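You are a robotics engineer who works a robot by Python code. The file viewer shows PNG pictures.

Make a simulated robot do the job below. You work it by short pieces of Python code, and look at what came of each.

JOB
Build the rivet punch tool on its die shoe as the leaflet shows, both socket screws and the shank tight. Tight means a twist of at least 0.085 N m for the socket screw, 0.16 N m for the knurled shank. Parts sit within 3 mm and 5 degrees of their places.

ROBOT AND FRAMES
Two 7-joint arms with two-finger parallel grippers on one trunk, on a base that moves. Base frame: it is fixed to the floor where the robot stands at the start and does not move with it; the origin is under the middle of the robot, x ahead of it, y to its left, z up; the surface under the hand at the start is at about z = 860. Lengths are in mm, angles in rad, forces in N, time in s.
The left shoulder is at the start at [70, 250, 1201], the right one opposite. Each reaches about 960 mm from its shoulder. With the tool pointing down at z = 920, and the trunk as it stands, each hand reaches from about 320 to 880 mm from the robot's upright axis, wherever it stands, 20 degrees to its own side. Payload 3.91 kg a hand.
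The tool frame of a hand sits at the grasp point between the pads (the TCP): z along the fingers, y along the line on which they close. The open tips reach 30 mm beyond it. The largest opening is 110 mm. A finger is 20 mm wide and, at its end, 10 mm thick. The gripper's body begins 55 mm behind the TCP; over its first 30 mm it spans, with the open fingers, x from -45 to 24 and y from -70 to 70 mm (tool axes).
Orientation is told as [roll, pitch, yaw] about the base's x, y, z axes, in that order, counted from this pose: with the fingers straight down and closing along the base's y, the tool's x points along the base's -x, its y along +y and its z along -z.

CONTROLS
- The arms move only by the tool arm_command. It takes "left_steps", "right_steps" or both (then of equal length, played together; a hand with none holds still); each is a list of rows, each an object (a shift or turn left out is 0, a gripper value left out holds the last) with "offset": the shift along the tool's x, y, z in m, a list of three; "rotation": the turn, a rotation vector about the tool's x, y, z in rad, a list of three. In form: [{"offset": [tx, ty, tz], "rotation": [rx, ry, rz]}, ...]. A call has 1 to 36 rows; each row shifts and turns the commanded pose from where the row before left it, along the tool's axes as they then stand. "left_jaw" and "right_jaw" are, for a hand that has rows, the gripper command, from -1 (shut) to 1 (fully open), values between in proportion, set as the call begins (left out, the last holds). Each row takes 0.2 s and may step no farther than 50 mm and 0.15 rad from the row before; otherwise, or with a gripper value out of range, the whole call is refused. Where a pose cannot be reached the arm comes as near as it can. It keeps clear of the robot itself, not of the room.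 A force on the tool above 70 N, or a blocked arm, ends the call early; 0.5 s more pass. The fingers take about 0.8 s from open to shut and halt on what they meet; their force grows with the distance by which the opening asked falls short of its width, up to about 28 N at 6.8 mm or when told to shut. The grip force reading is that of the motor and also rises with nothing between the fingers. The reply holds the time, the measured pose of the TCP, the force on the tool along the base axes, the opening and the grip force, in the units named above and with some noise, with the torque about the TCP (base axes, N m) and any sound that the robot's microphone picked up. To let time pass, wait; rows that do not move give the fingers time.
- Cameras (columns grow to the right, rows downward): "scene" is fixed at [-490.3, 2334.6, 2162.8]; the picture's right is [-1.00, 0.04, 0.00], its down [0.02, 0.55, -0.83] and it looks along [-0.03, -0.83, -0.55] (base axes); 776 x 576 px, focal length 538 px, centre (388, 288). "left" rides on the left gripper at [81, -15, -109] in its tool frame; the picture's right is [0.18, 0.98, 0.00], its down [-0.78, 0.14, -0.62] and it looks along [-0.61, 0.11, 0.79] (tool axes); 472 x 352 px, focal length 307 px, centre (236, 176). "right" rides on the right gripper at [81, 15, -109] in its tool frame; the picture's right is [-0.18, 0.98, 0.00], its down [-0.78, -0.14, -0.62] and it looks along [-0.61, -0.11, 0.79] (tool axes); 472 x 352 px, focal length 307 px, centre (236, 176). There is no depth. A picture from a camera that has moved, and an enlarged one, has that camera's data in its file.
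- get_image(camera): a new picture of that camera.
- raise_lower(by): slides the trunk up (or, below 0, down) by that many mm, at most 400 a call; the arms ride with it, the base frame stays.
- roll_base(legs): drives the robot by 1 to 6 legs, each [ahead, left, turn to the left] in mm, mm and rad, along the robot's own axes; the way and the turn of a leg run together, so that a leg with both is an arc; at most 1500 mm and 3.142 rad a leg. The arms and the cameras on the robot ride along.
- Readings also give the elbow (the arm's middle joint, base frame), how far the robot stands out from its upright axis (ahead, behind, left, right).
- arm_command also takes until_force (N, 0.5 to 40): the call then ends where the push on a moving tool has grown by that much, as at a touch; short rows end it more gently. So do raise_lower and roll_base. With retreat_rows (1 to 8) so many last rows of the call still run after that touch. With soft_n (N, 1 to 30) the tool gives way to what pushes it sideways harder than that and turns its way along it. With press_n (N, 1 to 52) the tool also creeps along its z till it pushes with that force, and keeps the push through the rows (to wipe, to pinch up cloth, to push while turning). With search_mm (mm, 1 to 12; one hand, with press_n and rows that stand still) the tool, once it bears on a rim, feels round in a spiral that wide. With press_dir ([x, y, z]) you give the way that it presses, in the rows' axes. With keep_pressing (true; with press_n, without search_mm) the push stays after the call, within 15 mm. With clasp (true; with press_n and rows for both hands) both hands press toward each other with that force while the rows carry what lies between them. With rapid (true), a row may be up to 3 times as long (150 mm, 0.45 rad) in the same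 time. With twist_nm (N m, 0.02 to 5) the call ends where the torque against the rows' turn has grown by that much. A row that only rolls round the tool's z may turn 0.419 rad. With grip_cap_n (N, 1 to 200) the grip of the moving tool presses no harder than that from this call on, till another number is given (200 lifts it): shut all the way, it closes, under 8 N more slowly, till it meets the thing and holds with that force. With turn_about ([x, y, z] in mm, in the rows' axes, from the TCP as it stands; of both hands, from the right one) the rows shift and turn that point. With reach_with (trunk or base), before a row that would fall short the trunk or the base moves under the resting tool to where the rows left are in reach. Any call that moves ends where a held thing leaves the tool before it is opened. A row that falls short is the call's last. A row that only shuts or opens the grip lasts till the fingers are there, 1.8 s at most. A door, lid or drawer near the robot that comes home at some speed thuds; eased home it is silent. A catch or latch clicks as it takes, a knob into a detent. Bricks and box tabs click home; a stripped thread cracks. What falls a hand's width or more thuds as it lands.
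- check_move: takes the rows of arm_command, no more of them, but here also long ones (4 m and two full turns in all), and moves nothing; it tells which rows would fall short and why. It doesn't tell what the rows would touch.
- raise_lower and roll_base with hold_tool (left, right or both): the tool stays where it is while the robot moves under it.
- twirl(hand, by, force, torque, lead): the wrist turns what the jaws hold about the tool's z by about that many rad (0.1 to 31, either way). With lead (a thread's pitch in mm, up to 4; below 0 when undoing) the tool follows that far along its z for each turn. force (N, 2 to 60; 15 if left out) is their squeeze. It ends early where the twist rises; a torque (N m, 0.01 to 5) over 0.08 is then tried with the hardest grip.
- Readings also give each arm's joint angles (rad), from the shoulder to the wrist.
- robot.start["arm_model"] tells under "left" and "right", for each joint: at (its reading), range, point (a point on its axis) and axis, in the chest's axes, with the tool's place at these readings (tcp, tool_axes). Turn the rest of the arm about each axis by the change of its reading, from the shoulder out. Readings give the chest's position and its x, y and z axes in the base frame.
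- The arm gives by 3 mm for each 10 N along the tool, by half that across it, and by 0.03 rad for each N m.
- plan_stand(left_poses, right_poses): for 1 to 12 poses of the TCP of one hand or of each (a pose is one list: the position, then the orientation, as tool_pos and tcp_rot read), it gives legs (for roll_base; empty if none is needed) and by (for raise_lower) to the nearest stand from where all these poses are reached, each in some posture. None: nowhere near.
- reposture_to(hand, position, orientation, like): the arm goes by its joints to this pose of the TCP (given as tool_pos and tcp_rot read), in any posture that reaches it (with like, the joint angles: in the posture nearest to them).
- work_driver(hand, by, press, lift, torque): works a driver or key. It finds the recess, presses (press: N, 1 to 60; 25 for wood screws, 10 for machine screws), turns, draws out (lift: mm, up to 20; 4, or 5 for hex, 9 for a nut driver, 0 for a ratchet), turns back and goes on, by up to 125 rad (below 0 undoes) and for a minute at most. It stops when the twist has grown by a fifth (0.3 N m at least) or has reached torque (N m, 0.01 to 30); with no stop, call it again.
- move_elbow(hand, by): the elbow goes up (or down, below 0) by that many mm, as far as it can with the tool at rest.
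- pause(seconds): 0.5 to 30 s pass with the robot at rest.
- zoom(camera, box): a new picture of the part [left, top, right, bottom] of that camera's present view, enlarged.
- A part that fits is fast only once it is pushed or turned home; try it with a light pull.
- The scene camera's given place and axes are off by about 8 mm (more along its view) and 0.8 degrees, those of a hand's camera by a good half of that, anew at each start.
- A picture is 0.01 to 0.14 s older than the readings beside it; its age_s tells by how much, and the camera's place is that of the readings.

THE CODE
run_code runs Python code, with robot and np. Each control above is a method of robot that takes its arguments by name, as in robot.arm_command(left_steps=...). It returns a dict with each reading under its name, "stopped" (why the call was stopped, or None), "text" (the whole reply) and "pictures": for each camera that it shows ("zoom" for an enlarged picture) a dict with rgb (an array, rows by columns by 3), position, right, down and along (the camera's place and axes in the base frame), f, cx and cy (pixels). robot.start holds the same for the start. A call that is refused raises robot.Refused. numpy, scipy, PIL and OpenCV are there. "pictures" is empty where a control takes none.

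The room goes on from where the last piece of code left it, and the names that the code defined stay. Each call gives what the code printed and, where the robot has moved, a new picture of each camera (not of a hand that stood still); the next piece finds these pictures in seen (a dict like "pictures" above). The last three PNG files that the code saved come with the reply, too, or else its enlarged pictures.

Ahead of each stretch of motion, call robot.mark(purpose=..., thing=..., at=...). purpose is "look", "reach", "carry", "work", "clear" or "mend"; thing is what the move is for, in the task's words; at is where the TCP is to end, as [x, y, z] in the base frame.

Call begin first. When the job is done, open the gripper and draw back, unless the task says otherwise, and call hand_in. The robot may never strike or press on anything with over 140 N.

Request:
begin()

```text
The code runs in /workdir/runs/start0.
clock: 0.0
left_tool_pos: [642.0, 54.0, 1161.0]
left_tcp_rot: [0.002, 0.0, 0.0]
left_force: [0.1, 0.8, 0.2]
left_moment: [0.0, -0.01, 0.01]
left_width: 109.9
left_grasp_force: 0.1
left_joint angles: [1.676, 0.325, -1.325, 1.388, -1.524, 1.862, -2.061]
left_elbow: [452.3, 358.0, 1244.1]
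right_tool_pos: [430.7, -387.0, 1257.9]
right_tcp_rot: [0.003, 0.003, 0.0]
right_force: [0.1, 0.2, 1.2]
right_moment: [0.0, -0.01, -0.02]
right_width: 109.8
right_grasp_force: 0.1
right_joint angles: [-0.112, 2.135, 0.483, 1.988, -0.923, 1.62, -2.534]
right_elbow: [111.6, -582.3, 1418.7]
trunk travel left (down, up): [-636.0, 304.0]
robot x, y, heading: [2.4, -0.2, 0.0]
stands out: [694.0, 290.0, 438.0, 672.0]
chest position: [4.9, -0.5, 1200.3]
chest axes: [[1.0, 0.0, -0.0035], [0.0, 1.0, 0.0012], [0.0035, -0.0012, 1.0]]
at 0 s; pictures: scene, right, left
```

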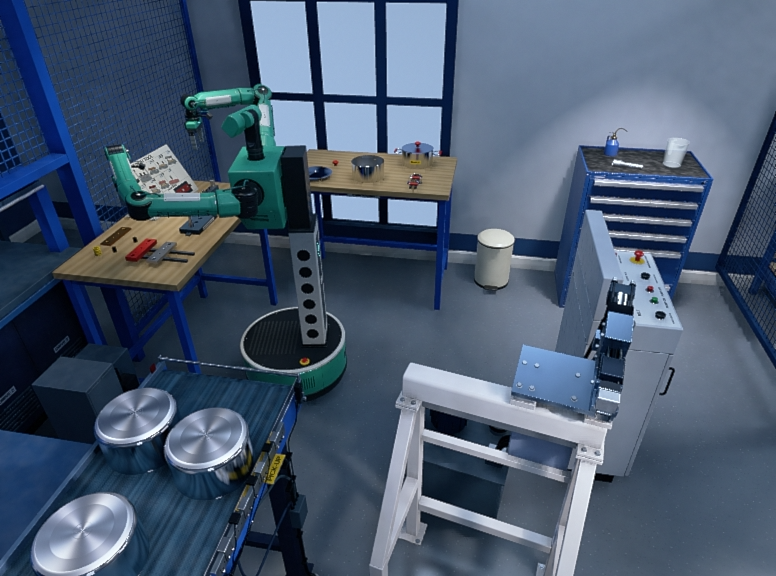

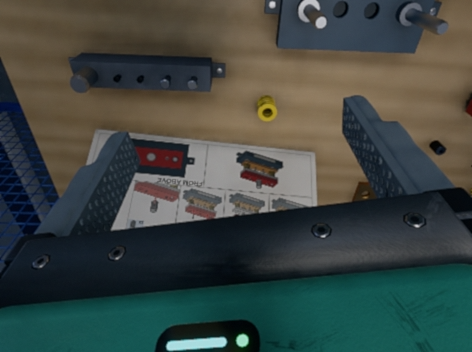

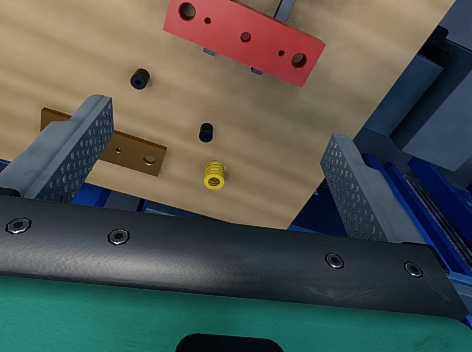

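```python
from PIL import Image
print(robot.start.keys())
for k,p in robot.start['pictures'].items():
    print(k,{a:b for a,b in p.items() if a!='rgb'})
def sv(r,name,key='zoom'):
    Image.fromarray(np.asarray(r['pictures'][key]['rgb']).astype('uint8')).save(name)
    return r['pictures'][key]
z1=sv(robot.zoom(camera='scene',box=[40,130,260,295]),'a.png')
z2=sv(robot.zoom(camera='right',box=[80,115,330,240]),'b.png')
z3=sv(robot.zoom(camera='scene',box=[120,135,210,205]),'c.png')
print({a:b for a,b in z1.items() if a!='rgb'}, z1['rgb'].shape)
print(robot.start['arm_model'])
```

```text
dict_keys(['stopped', 'text', 'clock', 'left_tool_pos', 'left_tcp_rot', 'left_force', 'left_moment', 'left_width', 'left_grasp_force', 'left_joint angles', 'left_elbow', 'right_tool_pos', 'right_tcp_rot', 'right_force', 'right_moment', 'right_width', 'right_grasp_force', 'right_joint angles', 'right_elbow', 'trunk travel left (down, up)', 'robot x, y, heading', 'stands out', 'chest position', 'chest axes', 'pictures', 'arm_model'])
scene {'position': array([-490.3, 2334.6, 2162.8]), 'right': array([-0.9992,  0.04  ,  0.    ]), 'down': array([ 0.0221,  0.5531, -0.8328]), 'along': array([-0.0333, -0.8321, -0.5536]), 'f': 538.5, 'cx': 388.0, 'cy': 288.0, 'age_s': 0.034}
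right {'position': array([ 348.9, -373.1, 1368.3]), 'right': array([0.1778, 0.984 , 0.0013]), 'down': array([ 0.7757, -0.141 ,  0.6152]), 'along': array([ 0.6056, -0.1084, -0.7884]), 'f': 307.0, 'cx': 236.0, 'cy': 176.0, 'age_s': 0.027}
left {'position': array([ 561.2,   37.9, 1271. ]), 'right': array([-1.777e-01,  9.841e-01,  9.000e-04]), 'down': array([0.7767, 0.1397, 0.6142]), 'along': array([ 0.6043,  0.1098, -0.7892]), 'f': 307.0, 'cx': 236.0, 'cy': 176.0, 'age_s': 0.032}
{'position': array([-490.3, 2334.6, 2162.8]), 'right': array([-0.9992,  0.04  ,  0.    ]), 'down': array([ 0.0221,  0.5531, -0.8328]), 'along': array([-0.0333, -0.8321, -0.5536]), 'f': 1879.8, 'cx': 1218.8, 'cy': 551.6, 'age_s': 0.034} (576, 776, 3)
{'left': {'at': [1.67517, 0.32498, -1.32436, 1.38666, -1.5242, 1.86192, -2.06106], 'range': [[-1.15192, 2.96706], [-0.40143, 2.56563], [-2.56563, 2.56563], [0.03491, 2.51327], [-2.86234, 2.86234], [-2.00713, 2.00713], [-3.00197, 3.00197]], 'point': [[65.7, 175.8, 0.4], [65.7, 251.4, 0.3], [178.8, 289.8, 12.5], [448.2, 360.9, 46.5], [518.9, 270.5, 81.9], [632.0, 58.0, 155.1], [632.3, 57.9, 100.1]], 'axis': [[0.0, -1.0, 0.0012], [-0.1078, 0.0012, 0.9942], [-0.9421, -0.3195, -0.1017], [0.182, -0.2323, -0.9555], [-0.4493, 0.8447, -0.291], [0.8822, 0.4709, 0.0047], [-0.0061, 0.0015, 1.0]], 'slides': [False, False, False, False, False, False, False], 'tcp': [633.1, 57.7, -34.9], 'tool_axes': [[-1.0, 0.0, -0.0061], [0.0, 1.0, -0.0015], [0.0061, -0.0015, -1.0]]}, 'right': {'at': [-0.1117, 2.13367, 0.48276, 1.9888, -0.92415, 1.62001, -2.53474], 'range': [[-1.15192, 2.96706], [-0.40143, 2.56563], [-2.56563, 2.56563], [0.03491, 2.51327], [-2.86234, 2.86234], [-2.00713, 2.00713], [-3.00197, 3.00197]], 'point': [[65.7, -173.0, 0.8], [65.7, -248.6, 0.9], [72.7, -350.0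, 64.7], [107.2, -581.6, 219.4], [212.9, -527.6, 237.8], [419.2, -384.2, 251.2], [419.6, -384.3, 196.2]], 'axis': [[0.0, -1.0, 0.0012], [-0.9942, 0.0001, 0.108], [0.0576, -0.8451, 0.5315], [-0.3807, 0.4736, 0.7942], [0.8201, 0.5697, 0.0533], [-0.5704, 0.8214, -0.0045], [0.006, -0.0013, -1.0]], 'slides': [False, False, False, False, False, False, False], 'tcp': [420.4, -384.5, 61.2], 'tool_axes': [[-1.0, -0.0002, -0.006], [-0.0002, 1.0, -0.0013], [0.006, -0.0013, -1.0]]}}
at 0 s; pictures: a.png, b.png, c.png
```

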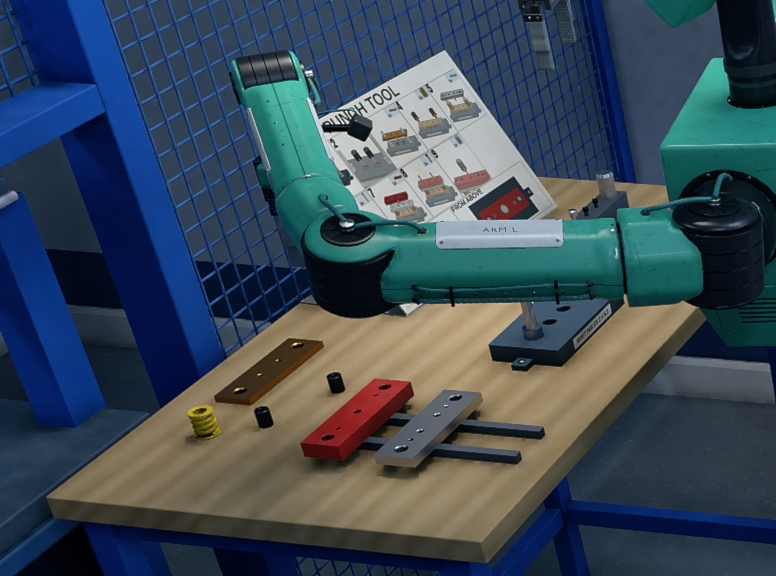

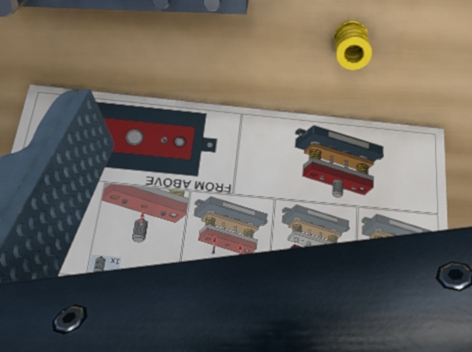

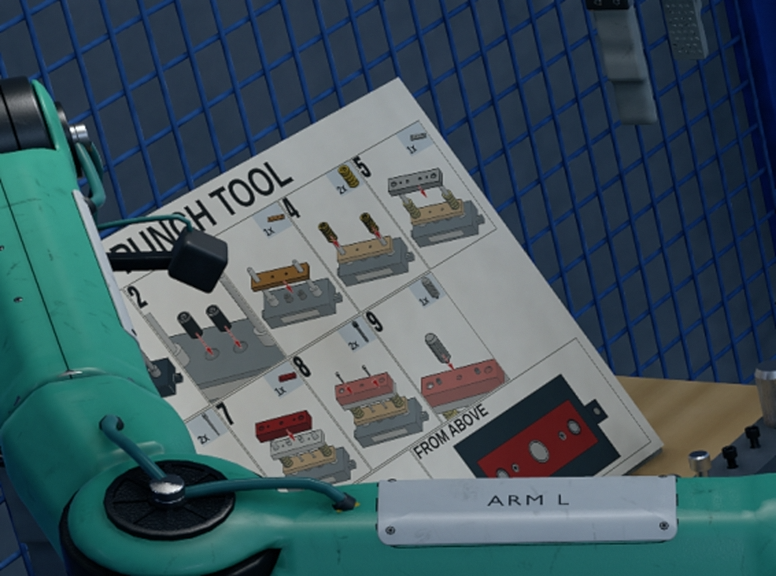

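```python
z1=sv(robot.zoom(camera='right',box=[60,20,240,130]),'a.png')
z2=sv(robot.zoom(camera='right',box=[250,0,460,130]),'b.png')
z3=sv(robot.zoom(camera='left',box=[110,0,340,200]),'c.png')
print(z1['rgb'].shape)
```

```text
(352, 472, 3)
at 0 s; pictures: a.png, b.png, c.png
```

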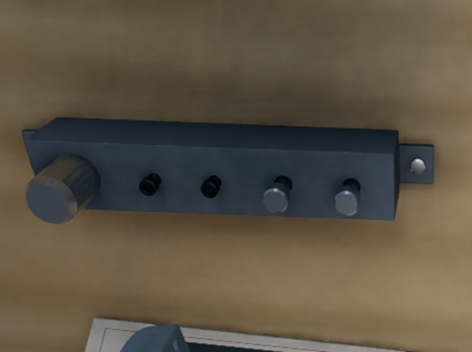

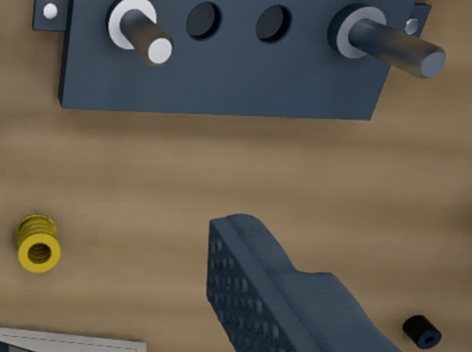

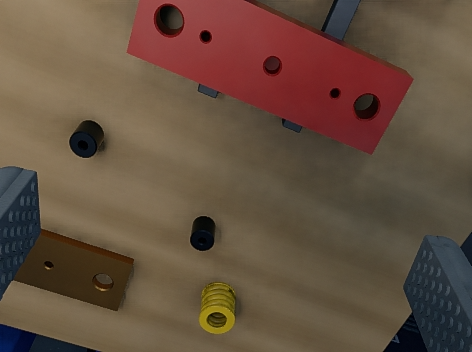

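```python
from scipy.spatial.transform import Rotation as Rot
import cv2
np.set_printoptions(precision=3,suppress=True,linewidth=150)
def ray(p,u,v):
    d=np.array(p['along'])+np.array(p['right'])*(u-p['cx'])/p['f']+np.array(p['down'])*(v-p['cy'])/p['f']
    return np.array(p['position'],float),d/np.linalg.norm(d)
def onz(p,u,v,z):
    o,d=ray(p,u,v); return o+d*(z-o[2])/d[2]
def proj(p,X):
    X=np.array(X,float)-np.array(p['position'])
    a=X@np.array(p['along'])
    return np.stack([p['cx']+p['f']*(X@np.array(p['right']))/a,p['cy']+p['f']*(X@np.array(p['down']))/a],-1)
def tri(*obs):
    A=np.zeros((3,3));b=np.zeros(3)
    rs=[ray(*o) for o in obs]
    for o,d in rs:
        M=np.eye(3)-np.outer(d,d);A+=M;b+=M@o
    X=np.linalg.solve(A,b)
    return X,[round(float(np.linalg.norm(np.cross(X-o,d))),2) for o,d in rs]
P0=robot.start['pictures']
S,R_,L_=P0['scene'],P0['right'],P0['left']
for n,p,u,v,z in [('btn1',L_,139,80,875),('btn2',L_,206,136,875),('springL',L_,214,182,885),('red holeA',L_,187,11,890),('red holeB',L_,299,60,890),('brown end',L_,149,160,866),
  ('springR',R_,267,112,885),('postR base',R_,309,10,890),('postL base',R_,410,13,890),('hole1',R_,340,9,885),('hole2',R_,372,10,885),('shank',R_,80,83,930),('scr1',R_,117,79,900),('scr2',R_,141,79,900),('p1',R_,165,84,910),('p2',R_,192,85,910),
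  ('leaf a',R_,96,130,860),('leaf b',R_,315,152,860)]:
    print(n,onz(p,u,v,z))
for n,u,v in [('corner',54,274),('corner2',178,290),('btn1',135,240),('btn2',115,251),('spring',98,253),('shoe',198,230)]:
    print(n,onz(S,u,v,860))
z1=sv(robot.zoom(camera='scene',box=[80,205,210,280]),'a.png')
z2=sv(robot.zoom(camera='scene',box=[160,160,260,240]),'b.png')
```

```text
btn1 [729.666 -60.872 875.   ]
btn2 [798.289  35.819 875.   ]
springL [875.168  58.762 885.   ]
red holeA [634.448  -3.743 890.   ]
red holeB [663.571 134.527 890.   ]
brown end [864.003 -49.05  866.   ]
springR [ 592.44  -362.366  885.   ]
postR base [ 446.394 -286.968  890.   ]
postL base [ 475.319 -148.106  890.   ]
hole1 [ 453.89  -243.239  885.   ]
hole2 [ 463.174 -198.948  885.   ]
shank [ 474.837 -627.293  930.   ]
scr1 [ 487.773 -585.165  900.   ]
scr2 [ 494.408 -548.547  900.   ]
p1 [ 505.279 -511.437  910.   ]
p2 [ 514.194 -471.107  910.   ]
leaf a [ 584.42 -682.29  860.  ]
leaf b [ 707.993 -278.368  860.   ]
corner [944.561 200.718 860.   ]
corner2 [343.863 355.581 860.   ]
btn1 [ 689.687 -111.903  860.   ]
btn2 [747.832  -2.303 860.   ]
spring [822.657  14.233 860.   ]
shoe [ 399.581 -209.165  860.   ]
at 0 s; pictures: a.png, b.png
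```

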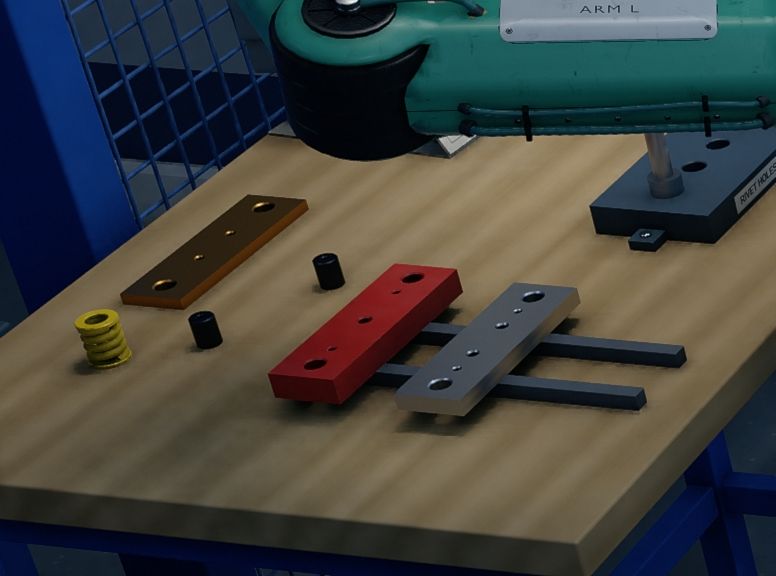

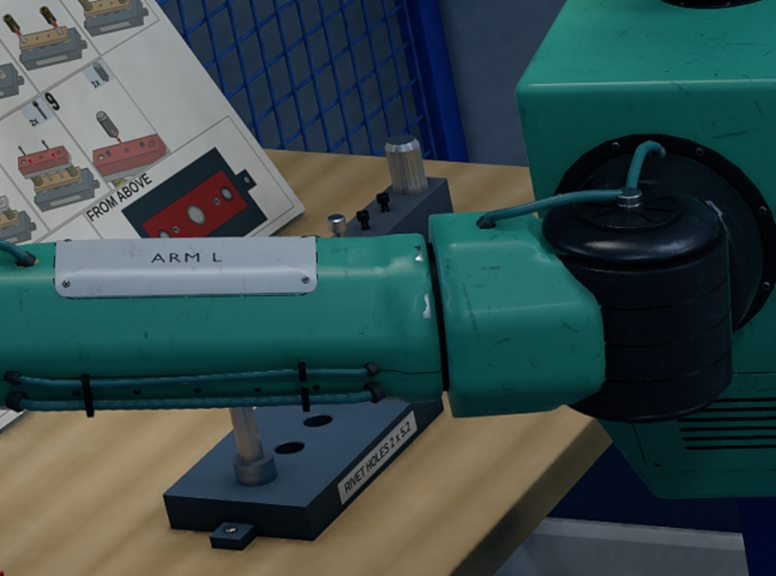

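```python
def zm(cam,box):
    return robot.zoom(camera=cam,box=[float(b) for b in box])['pictures']['zoom']
def zc(cam,u,v,k=6):
    W,H=(776,576) if cam=='scene' else (472,352)
    w,h=W/k,H/k
    u=min(max(u,w/2),W-w/2);v=min(max(v,h/2),H-h/2)
    return zm(cam,[u-w/2,v-h/2,u+w/2,v+h/2])
def mosaic(ps,name,cols=2,flip=False,s=1):
    ims=[np.asarray(p['rgb'] if isinstance(p,dict) else p).astype('uint8') for p in ps]
    if flip: ims=[i[::-1,::-1] for i in ims]
    h=max(i.shape[0] for i in ims);w=max(i.shape[1] for i in ims)
    rows=(len(ims)+cols-1)//cols
    M=np.zeros((rows*h,cols*w,3),'uint8')
    for k,i in enumerate(ims):
        r,c=divmod(k,cols);M[r*h:r*h+i.shape[0],c*w:c*w+i.shape[1]]=i
    if s!=1: M=cv2.resize(M,None,fx=s,fy=s,interpolation=cv2.INTER_CUBIC)
    Image.fromarray(M).save(name)
ps=[zc('right',u,v) for u,v in [(260,170),(160,160),(245,205),(180,200)]]
mosaic(ps,'a.png',flip=True,s=1.4)
print([(p['f'],p['cx'],p['cy'],p['position']) for p in ps])
ps=[zc('right',u,v) for u,v in [(315,20),(420,20),(180,80),(110,80)]]
mosaic(ps,'b.png',s=1.4)
ps=[zc('left',u,v) for u,v in [(140,80),(206,135),(214,175),(140,155)]]
mosaic(ps,'c.png',s=1.4)
```

```text
[(1843.5, 91.9, 212.0, array([ 348.9, -373.1, 1368.3])), (1843.5, 692.4, 272.1, array([ 348.9, -373.1, 1368.3])), (1843.5, 182.0, 1.9, array([ 348.9, -373.1, 1368.3])), (1843.5, 572.3, 31.9, array([ 348.9, -373.1, 1368.3]))]
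at 0 s; pictures: a.png, b.png, c.png
```

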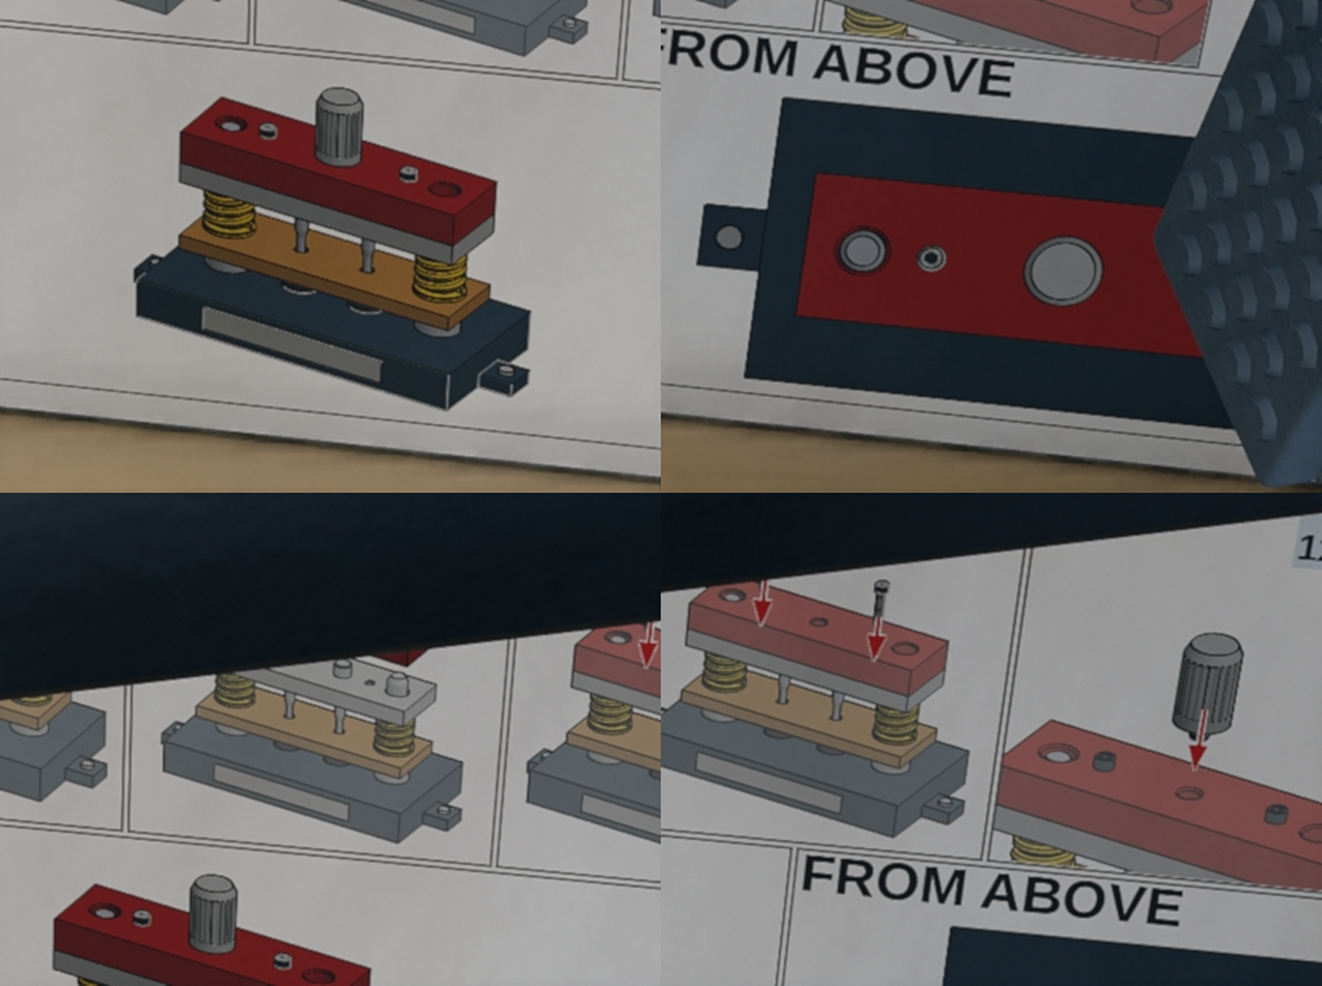

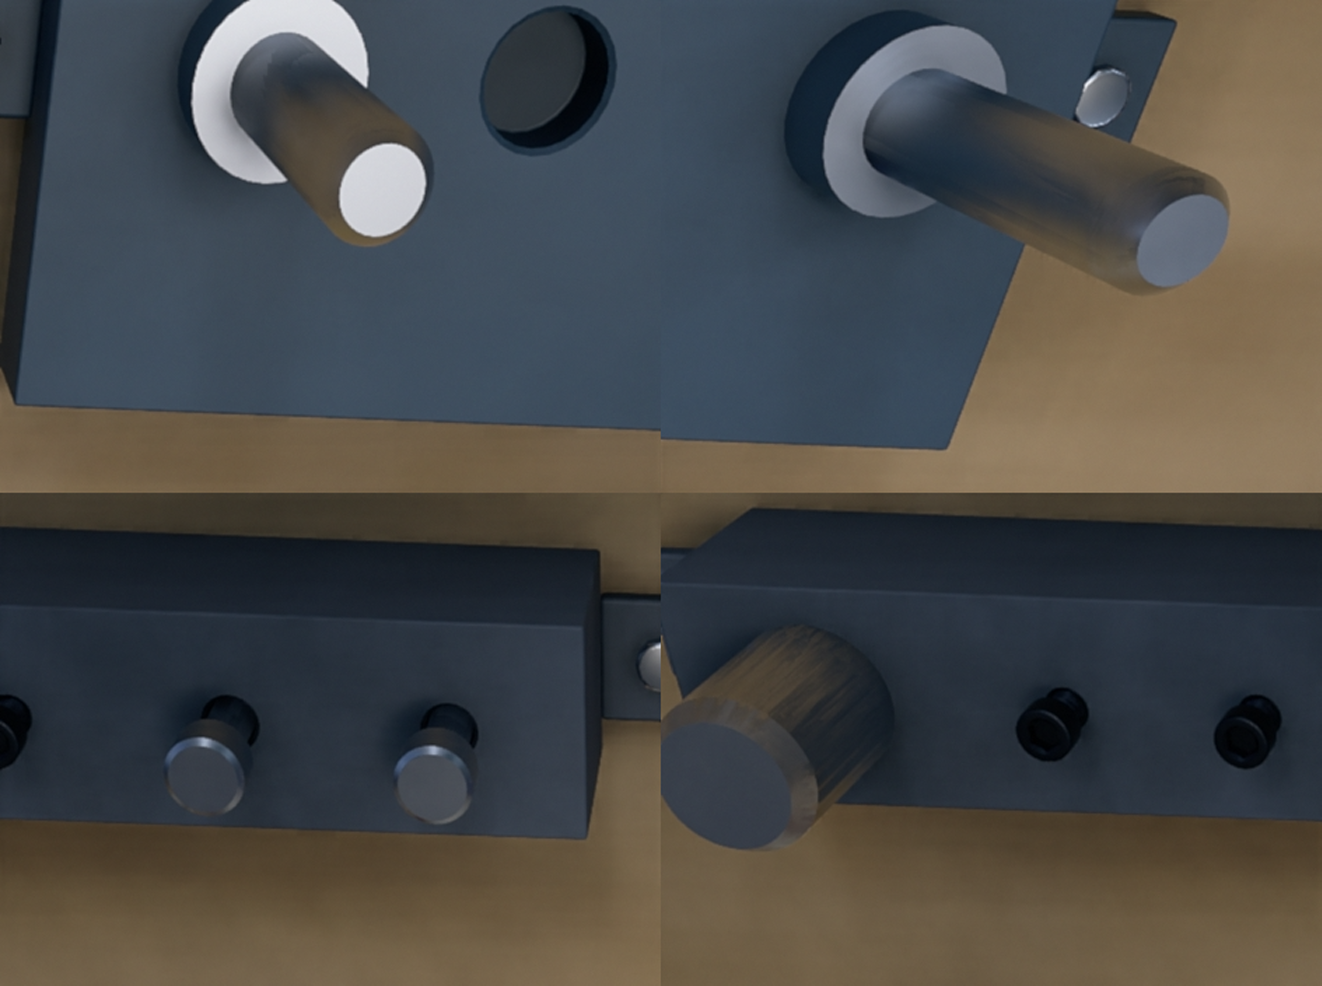

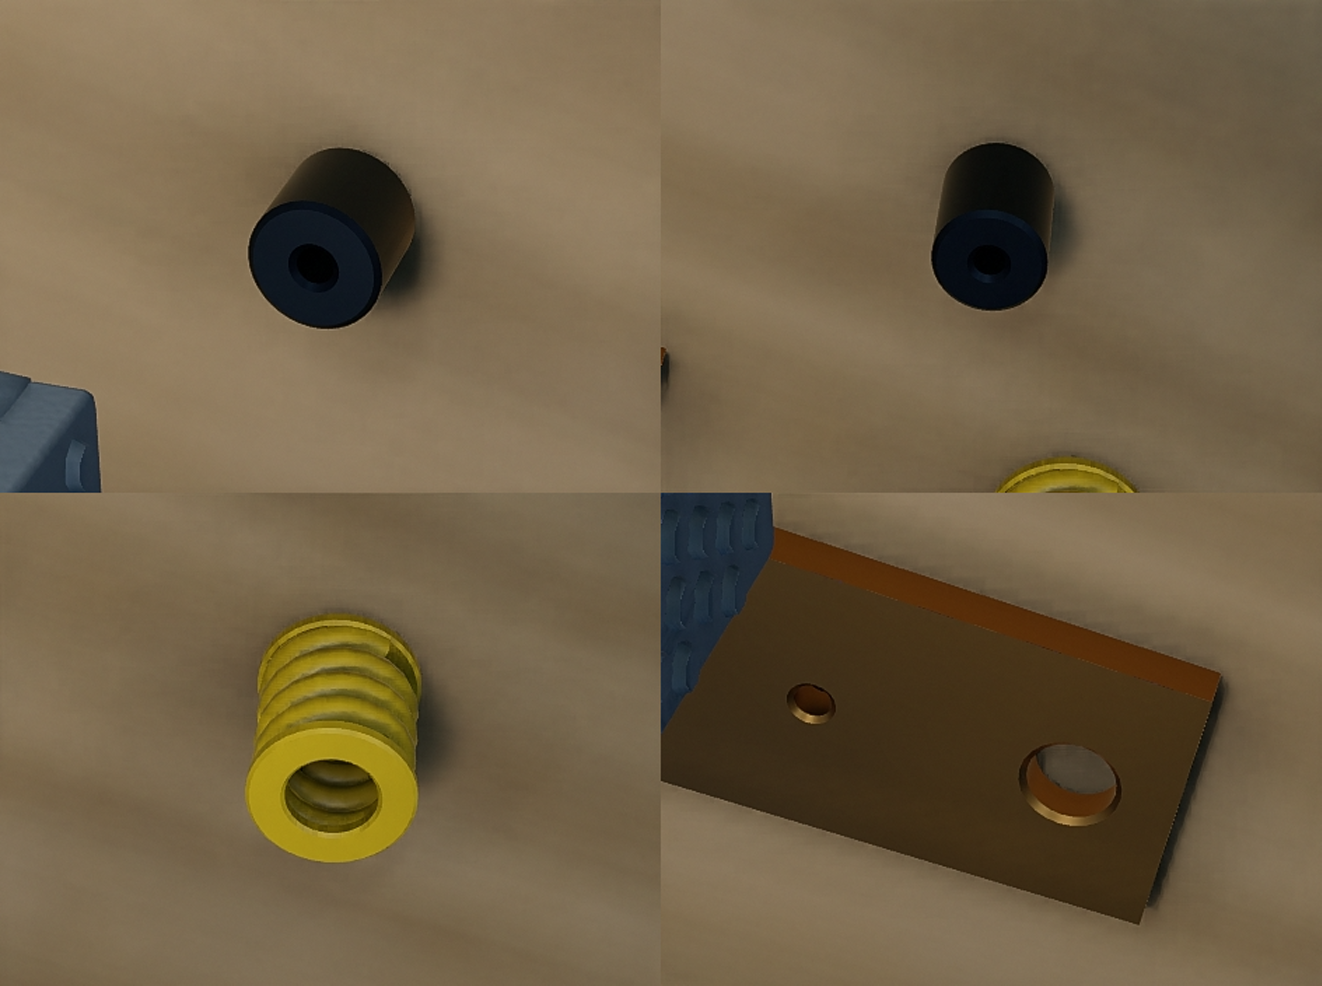

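```python
from scipy import ndimage as ndi, optimize as opt
def rect(p,c,z,half,s=10):
    n=int(2*half*s)
    a=(np.arange(n)+.5)/s-half
    Y,X=np.meshgrid(c[1]-a,c[0]-a)   # up=+x, left=+y
    uv=proj(p,np.stack([X,Y,np.full_like(X,z)],-1)).astype('float32')-0.5
    return cv2.remap(np.asarray(p['rgb']).astype('uint8'),uv[...,0],uv[...,1],cv2.INTER_CUBIC)
def gam(im,g=0.55): return (255*(im/255.)**g).astype('uint8')
def fitc(p,c,z,r,tol=1.5,arc=(0,360),it=3,fixr=False,pol=0):
    im=(np.asarray(p['rgb']).astype(float)/255)**0.6
    im=ndi.gaussian_filter(im,(0.8,0.8,0))
    c=np.array(c[:2],float)
    th=np.radians(np.linspace(arc[0],arc[1],72,endpoint=False))
    H,W=im.shape[:2]
    for k in range(it):
        rr=r+np.linspace(-tol,tol,61)
        X=np.stack([c[0]+np.outer(np.cos(th),rr),c[1]+np.outer(np.sin(th),rr),np.full((len(th),61),z)],-1)
        uv=proj(p,X)-0.5
        ok=((uv[...,0]>1)&(uv[...,0]<W-2)&(uv[...,1]>1)&(uv[...,1]<H-2)).all(1)
        if ok.sum()<12: return None
        v=np.stack([ndi.map_coordinates(im[...,j],[uv[...,1],uv[...,0]],order=3,mode='nearest') for j in range(3)],-1)
        dv=np.gradient(v,axis=1)
        g=np.linalg.norm(dv,axis=-1) if pol==0 else pol*dv.sum(-1)
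        j=g[:,2:-2].argmax(1)+2
        pts=X[np.arange(len(th)),j][ok]
        # ransac
        best=None;rng=np.random.default_rng(0)
        pxmm=abs((X[0,0]-p['position'])@p['along'])/p['f']
        thr=max(0.08,0.7*pxmm)
        for t in range(200):
            q=pts[rng.choice(len(pts),3,replace=False),:2]
            A=2*(q[1:]-q[0]);b=(q[1:]**2).sum(1)-(q[0]**2).sum()
            if abs(np.linalg.det(A))<1e-3: continue
            cc=np.linalg.solve(A,b);r2=np.linalg.norm(q[0]-cc)
            if abs(r2-r)>(0.25 if fixr else tol): continue
            e=np.abs(np.linalg.norm(pts[:,:2]-cc,axis=1)-r2)
            sc=np.minimum(e,thr).sum()
            if best is None or sc<best[0]: best=(sc,cc,r2,e<thr)
        if best is None: return None
        inl=pts[best[3]]
        s=opt.least_squares(lambda x:np.linalg.norm(inl[:,:2]-x[:2],axis=1)-x[2],[*best[1],best[2]])
        c,r=s.x[:2],s.x[2];tol=max(tol*0.5,2*pxmm,0.25)
    return dict(c=np.array([*c,z]),r=r,n=len(inl),rms=float(np.sqrt((s.fun**2).mean())),pts=inl,p=p)
def showfit(f,name='',half=None,size=320):
    half=half or f['r']*1.7;s=size/(2*half)
    im=gam(rect(f['p'],f['c'],f['c'][2],half,s)).copy()
    for q in f['pts']:
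        cv2.circle(im,(int((f['c'][1]-q[1]+half)*s),int((f['c'][0]-q[0]+half)*s)),1,(0,255,0),-1)
    cv2.putText(im,'%s d%.2f n%d'%(name,2*f['r'],f['n']),(3,14),0,0.5,(255,255,255),1)
    return im
def zat(cam,X,half=None,base=None):
    b=base or cur[cam]
    u,v=proj(b,X)
    k=6
    if half:
        d=(np.array(X)-b['position'])@b['along']
        k=min(6,max(1,352/(2*half*b['f']/d*1.15)))
    return zc(cam,u,v,k)
cur=dict(P0)
def grid(p,c,z,half,size=440,step=5,name=''):
    s=size/(2*half)
    im=gam(rect(p,c,z,half,s)).copy()
    for x in np.arange(np.ceil((c[0]-half)/step)*step,c[0]+half,step):
        y=int((c[0]-x+half)*s);cv2.line(im,(0,y),(6,y),(0,255,255),1)
        if x%(2*step)==0: cv2.putText(im,'%d'%x,(8,y+4),0,0.38,(0,255,255),1)
    for y in np.arange(np.ceil((c[1]-half)/step)*step,c[1]+half,step):
        x=int((c[1]-y+half)*s);cv2.line(im,(x,im.shape[0]-7),(x,im.shape[0]),(0,255,255),1)
        if y%(2*step)==0: cv2.putText(im,'%d'%y,(x-14,im.shape[0]-10),0,0.38,(0,255,255),1)
    cv2.putText(im,name,(60,14),0,0.5,(255,255,255),1)
    return im
items=[('right','colR',onz(R_,309,9,900)),('right','topR',onz(R_,321,23,970)),('right','colL',onz(R_,411,14,900)),('right','topL',onz(R_,443,29,975)),('right','holeR',onz(R_,341,9.5,885)),('right','holeL',onz(R_,372,10,885)),
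 ('left','redA',onz(L_,187,11,890)),('left','redB',onz(L_,299,60,890)),('left','redC',onz(L_,245,37,890))]
Z={}
ims=[]
for cam,n,X in items:
    Z[n]=zat(cam,X);ims.append(grid(Z[n],X,X[2],20,name=n));print(n,X)
mosaic(ims,'a.png',cols=3)
```

```text
colR [ 443.131 -288.728  900.   ]
topR [ 446.504 -287.842  970.   ]
colL [ 474.207 -151.257  900.   ]
topL [ 477.586 -146.812  975.   ]
holeR [ 454.778 -241.84   885.   ]
holeL [ 463.174 -198.948  885.   ]
redA [634.448  -3.743 890.   ]
redB [663.571 134.527 890.   ]
redC [649.528  64.816 890.   ]
at 0 s; pictures: a.png
```

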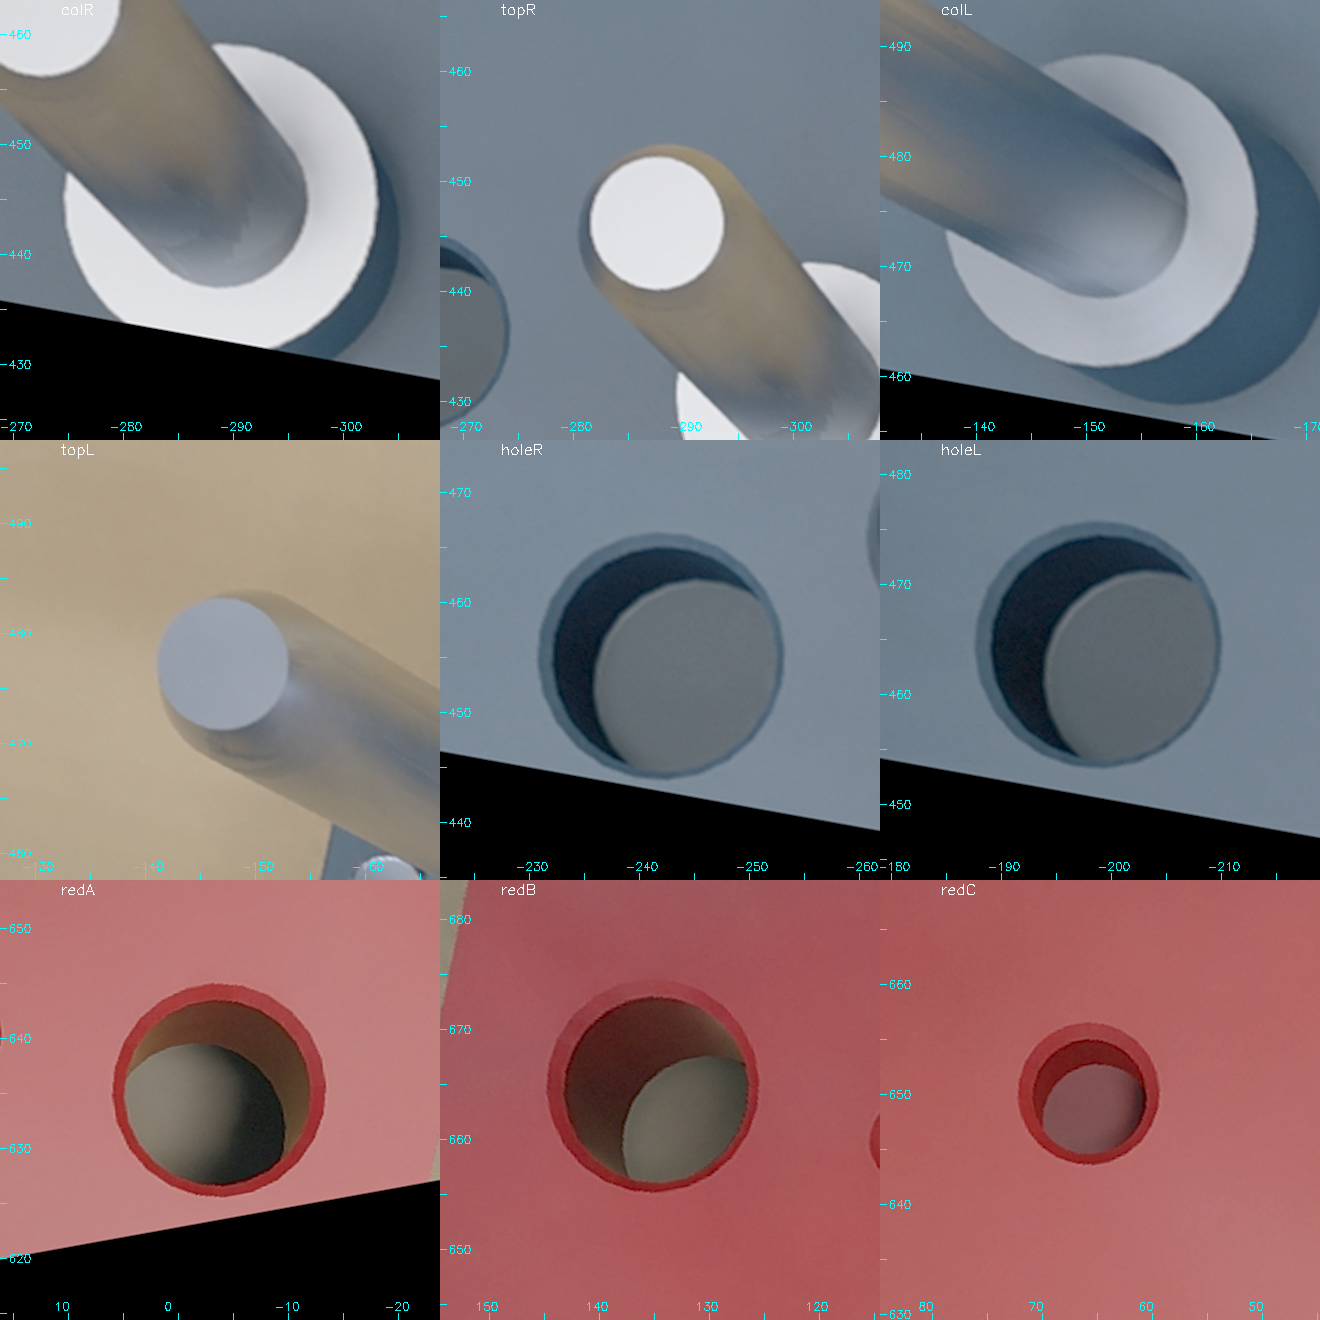

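```python
OBS=[]   # (name, cam, frame, fit)
FR={'left':0,'right':0}
def meas(cam,lst,save='a.png',rec=True,cols=4):
    ims=[];out={}
    for it in lst:
        n,X,d=it[:3];kw=dict(it[3]) if len(it)>3 else {}
        p=zat(cam,X,half=d/2+3)
        f=fitc(p,X,X[2],d/2,**kw)
        if f is None:
            print(n,'no fit');ims.append(grid(p,X,X[2],d*0.85,size=320,name=n));continue
        print('%-8s'%n,f['c'],'d %.2f n %d rms %.3f'%(2*f['r'],f['n'],f['rms']))
        ims.append(showfit(f,n));out[n]=f
        if rec:
            OBS[:]=[o for o in OBS if not(o[0]==n and o[1]==cam and o[2]==FR[cam])]
            OBS.append((n,cam,FR[cam],f))
    if save: mosaic(ims,save,cols=cols)
    return out
m=meas('right',[('colR',[445,-289,900],28.3),('topR',[446.3,-287.6,970],12.1,{'tol':.6}),('colL',[475,-151.3,900],28.3),('topL',[477.3,-147,975],12,{'tol':.6}),('holeR',[455.2,-241.9,885],22.2,{'tol':.5}),('holeL',[464.5,-198.8,885],22.2,{'tol':.5}),
  ('sprR',onz(R_,267.3,112.5,892),30,{'tol':3}),('pun1',onz(R_,165.3,84.5,915),11,{'tol':2}),('pun2',onz(R_,192.4,85.3,915),11,{'tol':2})],'a.png')
m=meas('left',[('redA',[635.3,-3.7,890],19.2,{'tol':.5}),('redB',[664.8,135.1,890],19.2,{'tol':.5}),('redC',[650.1,65.7,890],12.8,{'tol':.5}),
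  ('btn1',onz(L_,138.1,82.1,885),19,{'tol':2}),('btn2',onz(L_,205.7,137,885),19,{'tol':2}),('sprL',onz(L_,214.2,181.8,892),30,{'tol':3}),('strB',onz(L_,149.4,160.3,868),19,{'tol':2})],'b.png')
```

```text
colR     [ 444.888 -288.828  900.   ] d 28.35 n 44 rms 0.029
topR     [ 446.206 -287.581  970.   ] d 12.06 n 72 rms 0.019
colL     [ 475.045 -151.351  900.   ] d 28.26 n 61 rms 0.037
topL     [ 477.234 -147.053  975.   ] d 11.97 n 70 rms 0.030
holeR    [ 455.115 -241.938  885.   ] d 22.40 n 72 rms 0.029
holeL    [ 464.56  -198.809  885.   ] d 22.42 n 72 rms 0.025
sprR     [ 590.421 -361.79   892.   ] d 32.18 n 72 rms 0.067
pun1     [ 504.304 -510.257  915.   ] d 14.61 n 68 rms 0.042
pun2     [ 513.169 -469.926  915.   ] d 14.58 n 57 rms 0.051
redA     [635.326  -3.669 890.   ] d 19.35 n 72 rms 0.023
redB     [664.847 135.166 890.   ] d 19.29 n 72 rms 0.031
redC     [650.109  65.861 890.   ] d 12.86 n 72 rms 0.024
btn1     [728.663 -59.411 885.   ] d 20.06 n 72 rms 0.033
btn2     [793.537  35.75  885.   ] d 20.02 n 72 rms 0.038
sprL     [869.046  58.648 892.   ] d 32.60 n 57 rms 0.073
strB     [862.288 -47.706 868.   ] d 16.85 n 69 rms 0.048
at 0 s; pictures: a.png, b.png
```

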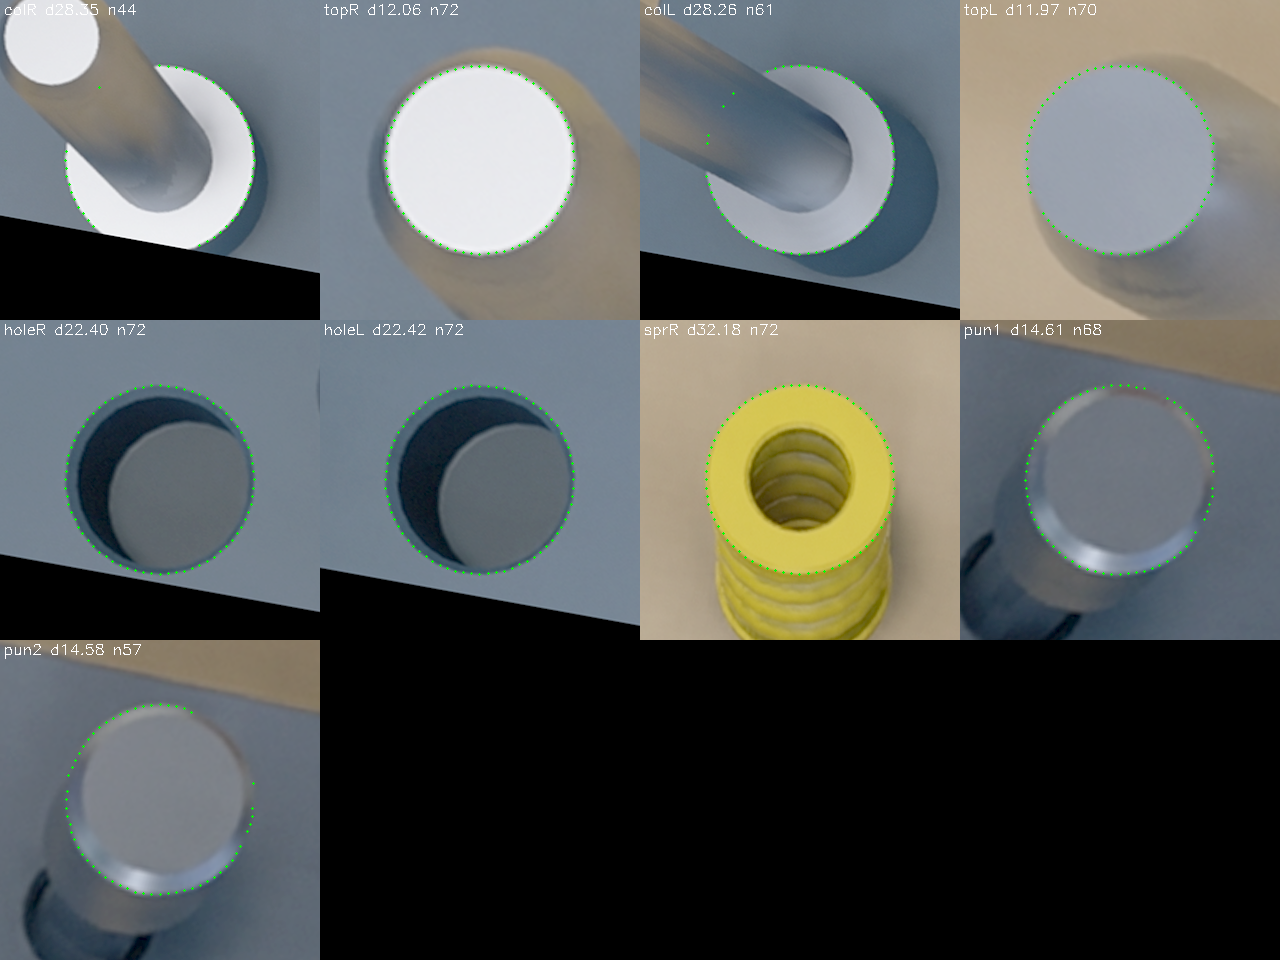

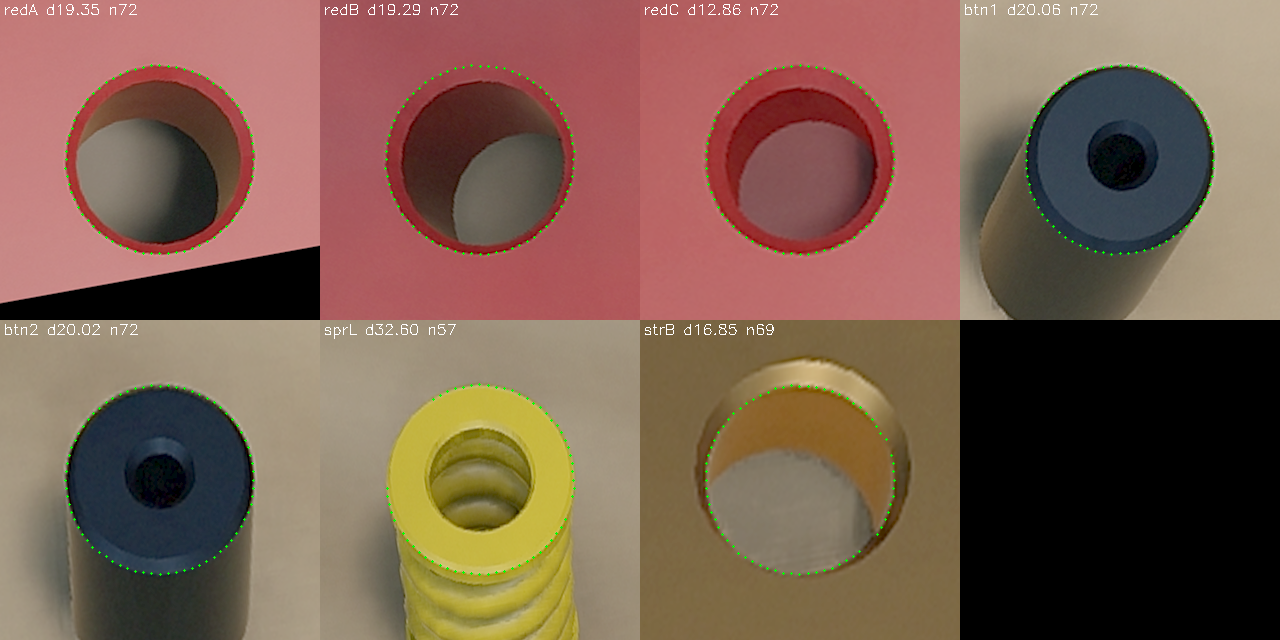

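```python
p=zc('scene',160,172)
im=np.asarray(p['rgb']).astype('uint8')
Image.fromarray(cv2.resize(im[60:480,140:700],None,fx=2.4,fy=2.4,interpolation=cv2.INTER_CUBIC)).save('a.png')
R0=np.diag([-1.,1,-1])
def RM(rpy): return Rot.from_euler('xyz',rpy).as_matrix()@R0
def RPY(R): return Rot.from_matrix(R@R0).as_euler('xyz')
last=robot.start
def pose(h,r=None):
    r=r or last
    return np.array(r[h+'_tool_pos'],float),RM(r[h+'_tcp_rot'])
def rows_from(p0,Ra,poses):
    rows=[]
    for p,R in poses:
        rows.append({'offset':[float(x) for x in Ra.T@(p-p0)/1000],'rotation':[float(x) for x in Rot.from_matrix(Ra.T@R).as_rotvec()]})
        p0,Ra=p,R
    return rows
def chk(h,wps):
    p0,Ra=pose(h)
    r=robot.check_move(**{h+'_steps':rows_from(p0,Ra,[(np.array(w[:3],float),RM([0,0,w[3]])) for w in wps])})
    print(h,r['text']);return r
chk('right',[[650,-150,1100,-1.2],[729,-59,950,-1.787],[729,-59,905,-1.787],[729,-59,1060,-1.787],[464,-199,1060,-1.787],[464,-199,917,-1.787]])
chk('left',[[793,36,950,1.355],[793,36,905,1.355],[700,-50,1060,1.355],[455,-242,1060,1.355],[455,-242,917,1.355],[455,-242,1060,1.355],[845,-115,1000,1.355],[845,-115,891,1.355],[869,58,950,1.355],[869,58,905,1.355]])
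ps=[zc('left',95,112),zc('left',340,150),zc('right',118,150),zc('right',358,112)]
mosaic([gam(np.asarray(q['rgb'])) for q in ps],'b.png',s=1.4)
FING={('left',0):(ps[:2],109.9),('right',0):(ps[2:],109.8)}
```

```text
right right hand would fall short: row 1, 2, 3, 4, 5 (row 1: joint 1, 2 at its end (1 is at the shoulder); short by 32.0 mm and 0.105 rad; another posture of the arm reaches the last pose; with reach_with the robot looks for a place from which the rows are in reach)
left left hand would fall short: row 7, 8, 9, 10 (row 7: joint 2 at its end (1 is at the shoulder); short by 122.0 mm and 0.0 rad; no clear posture reaches the last pose from here; it does with the base 200.0 mm ahead and 0.0 to the left; with reach_with the robot looks for a place from which the rows are in reach)
at 0 s; pictures: scene, a.png, b.png
```

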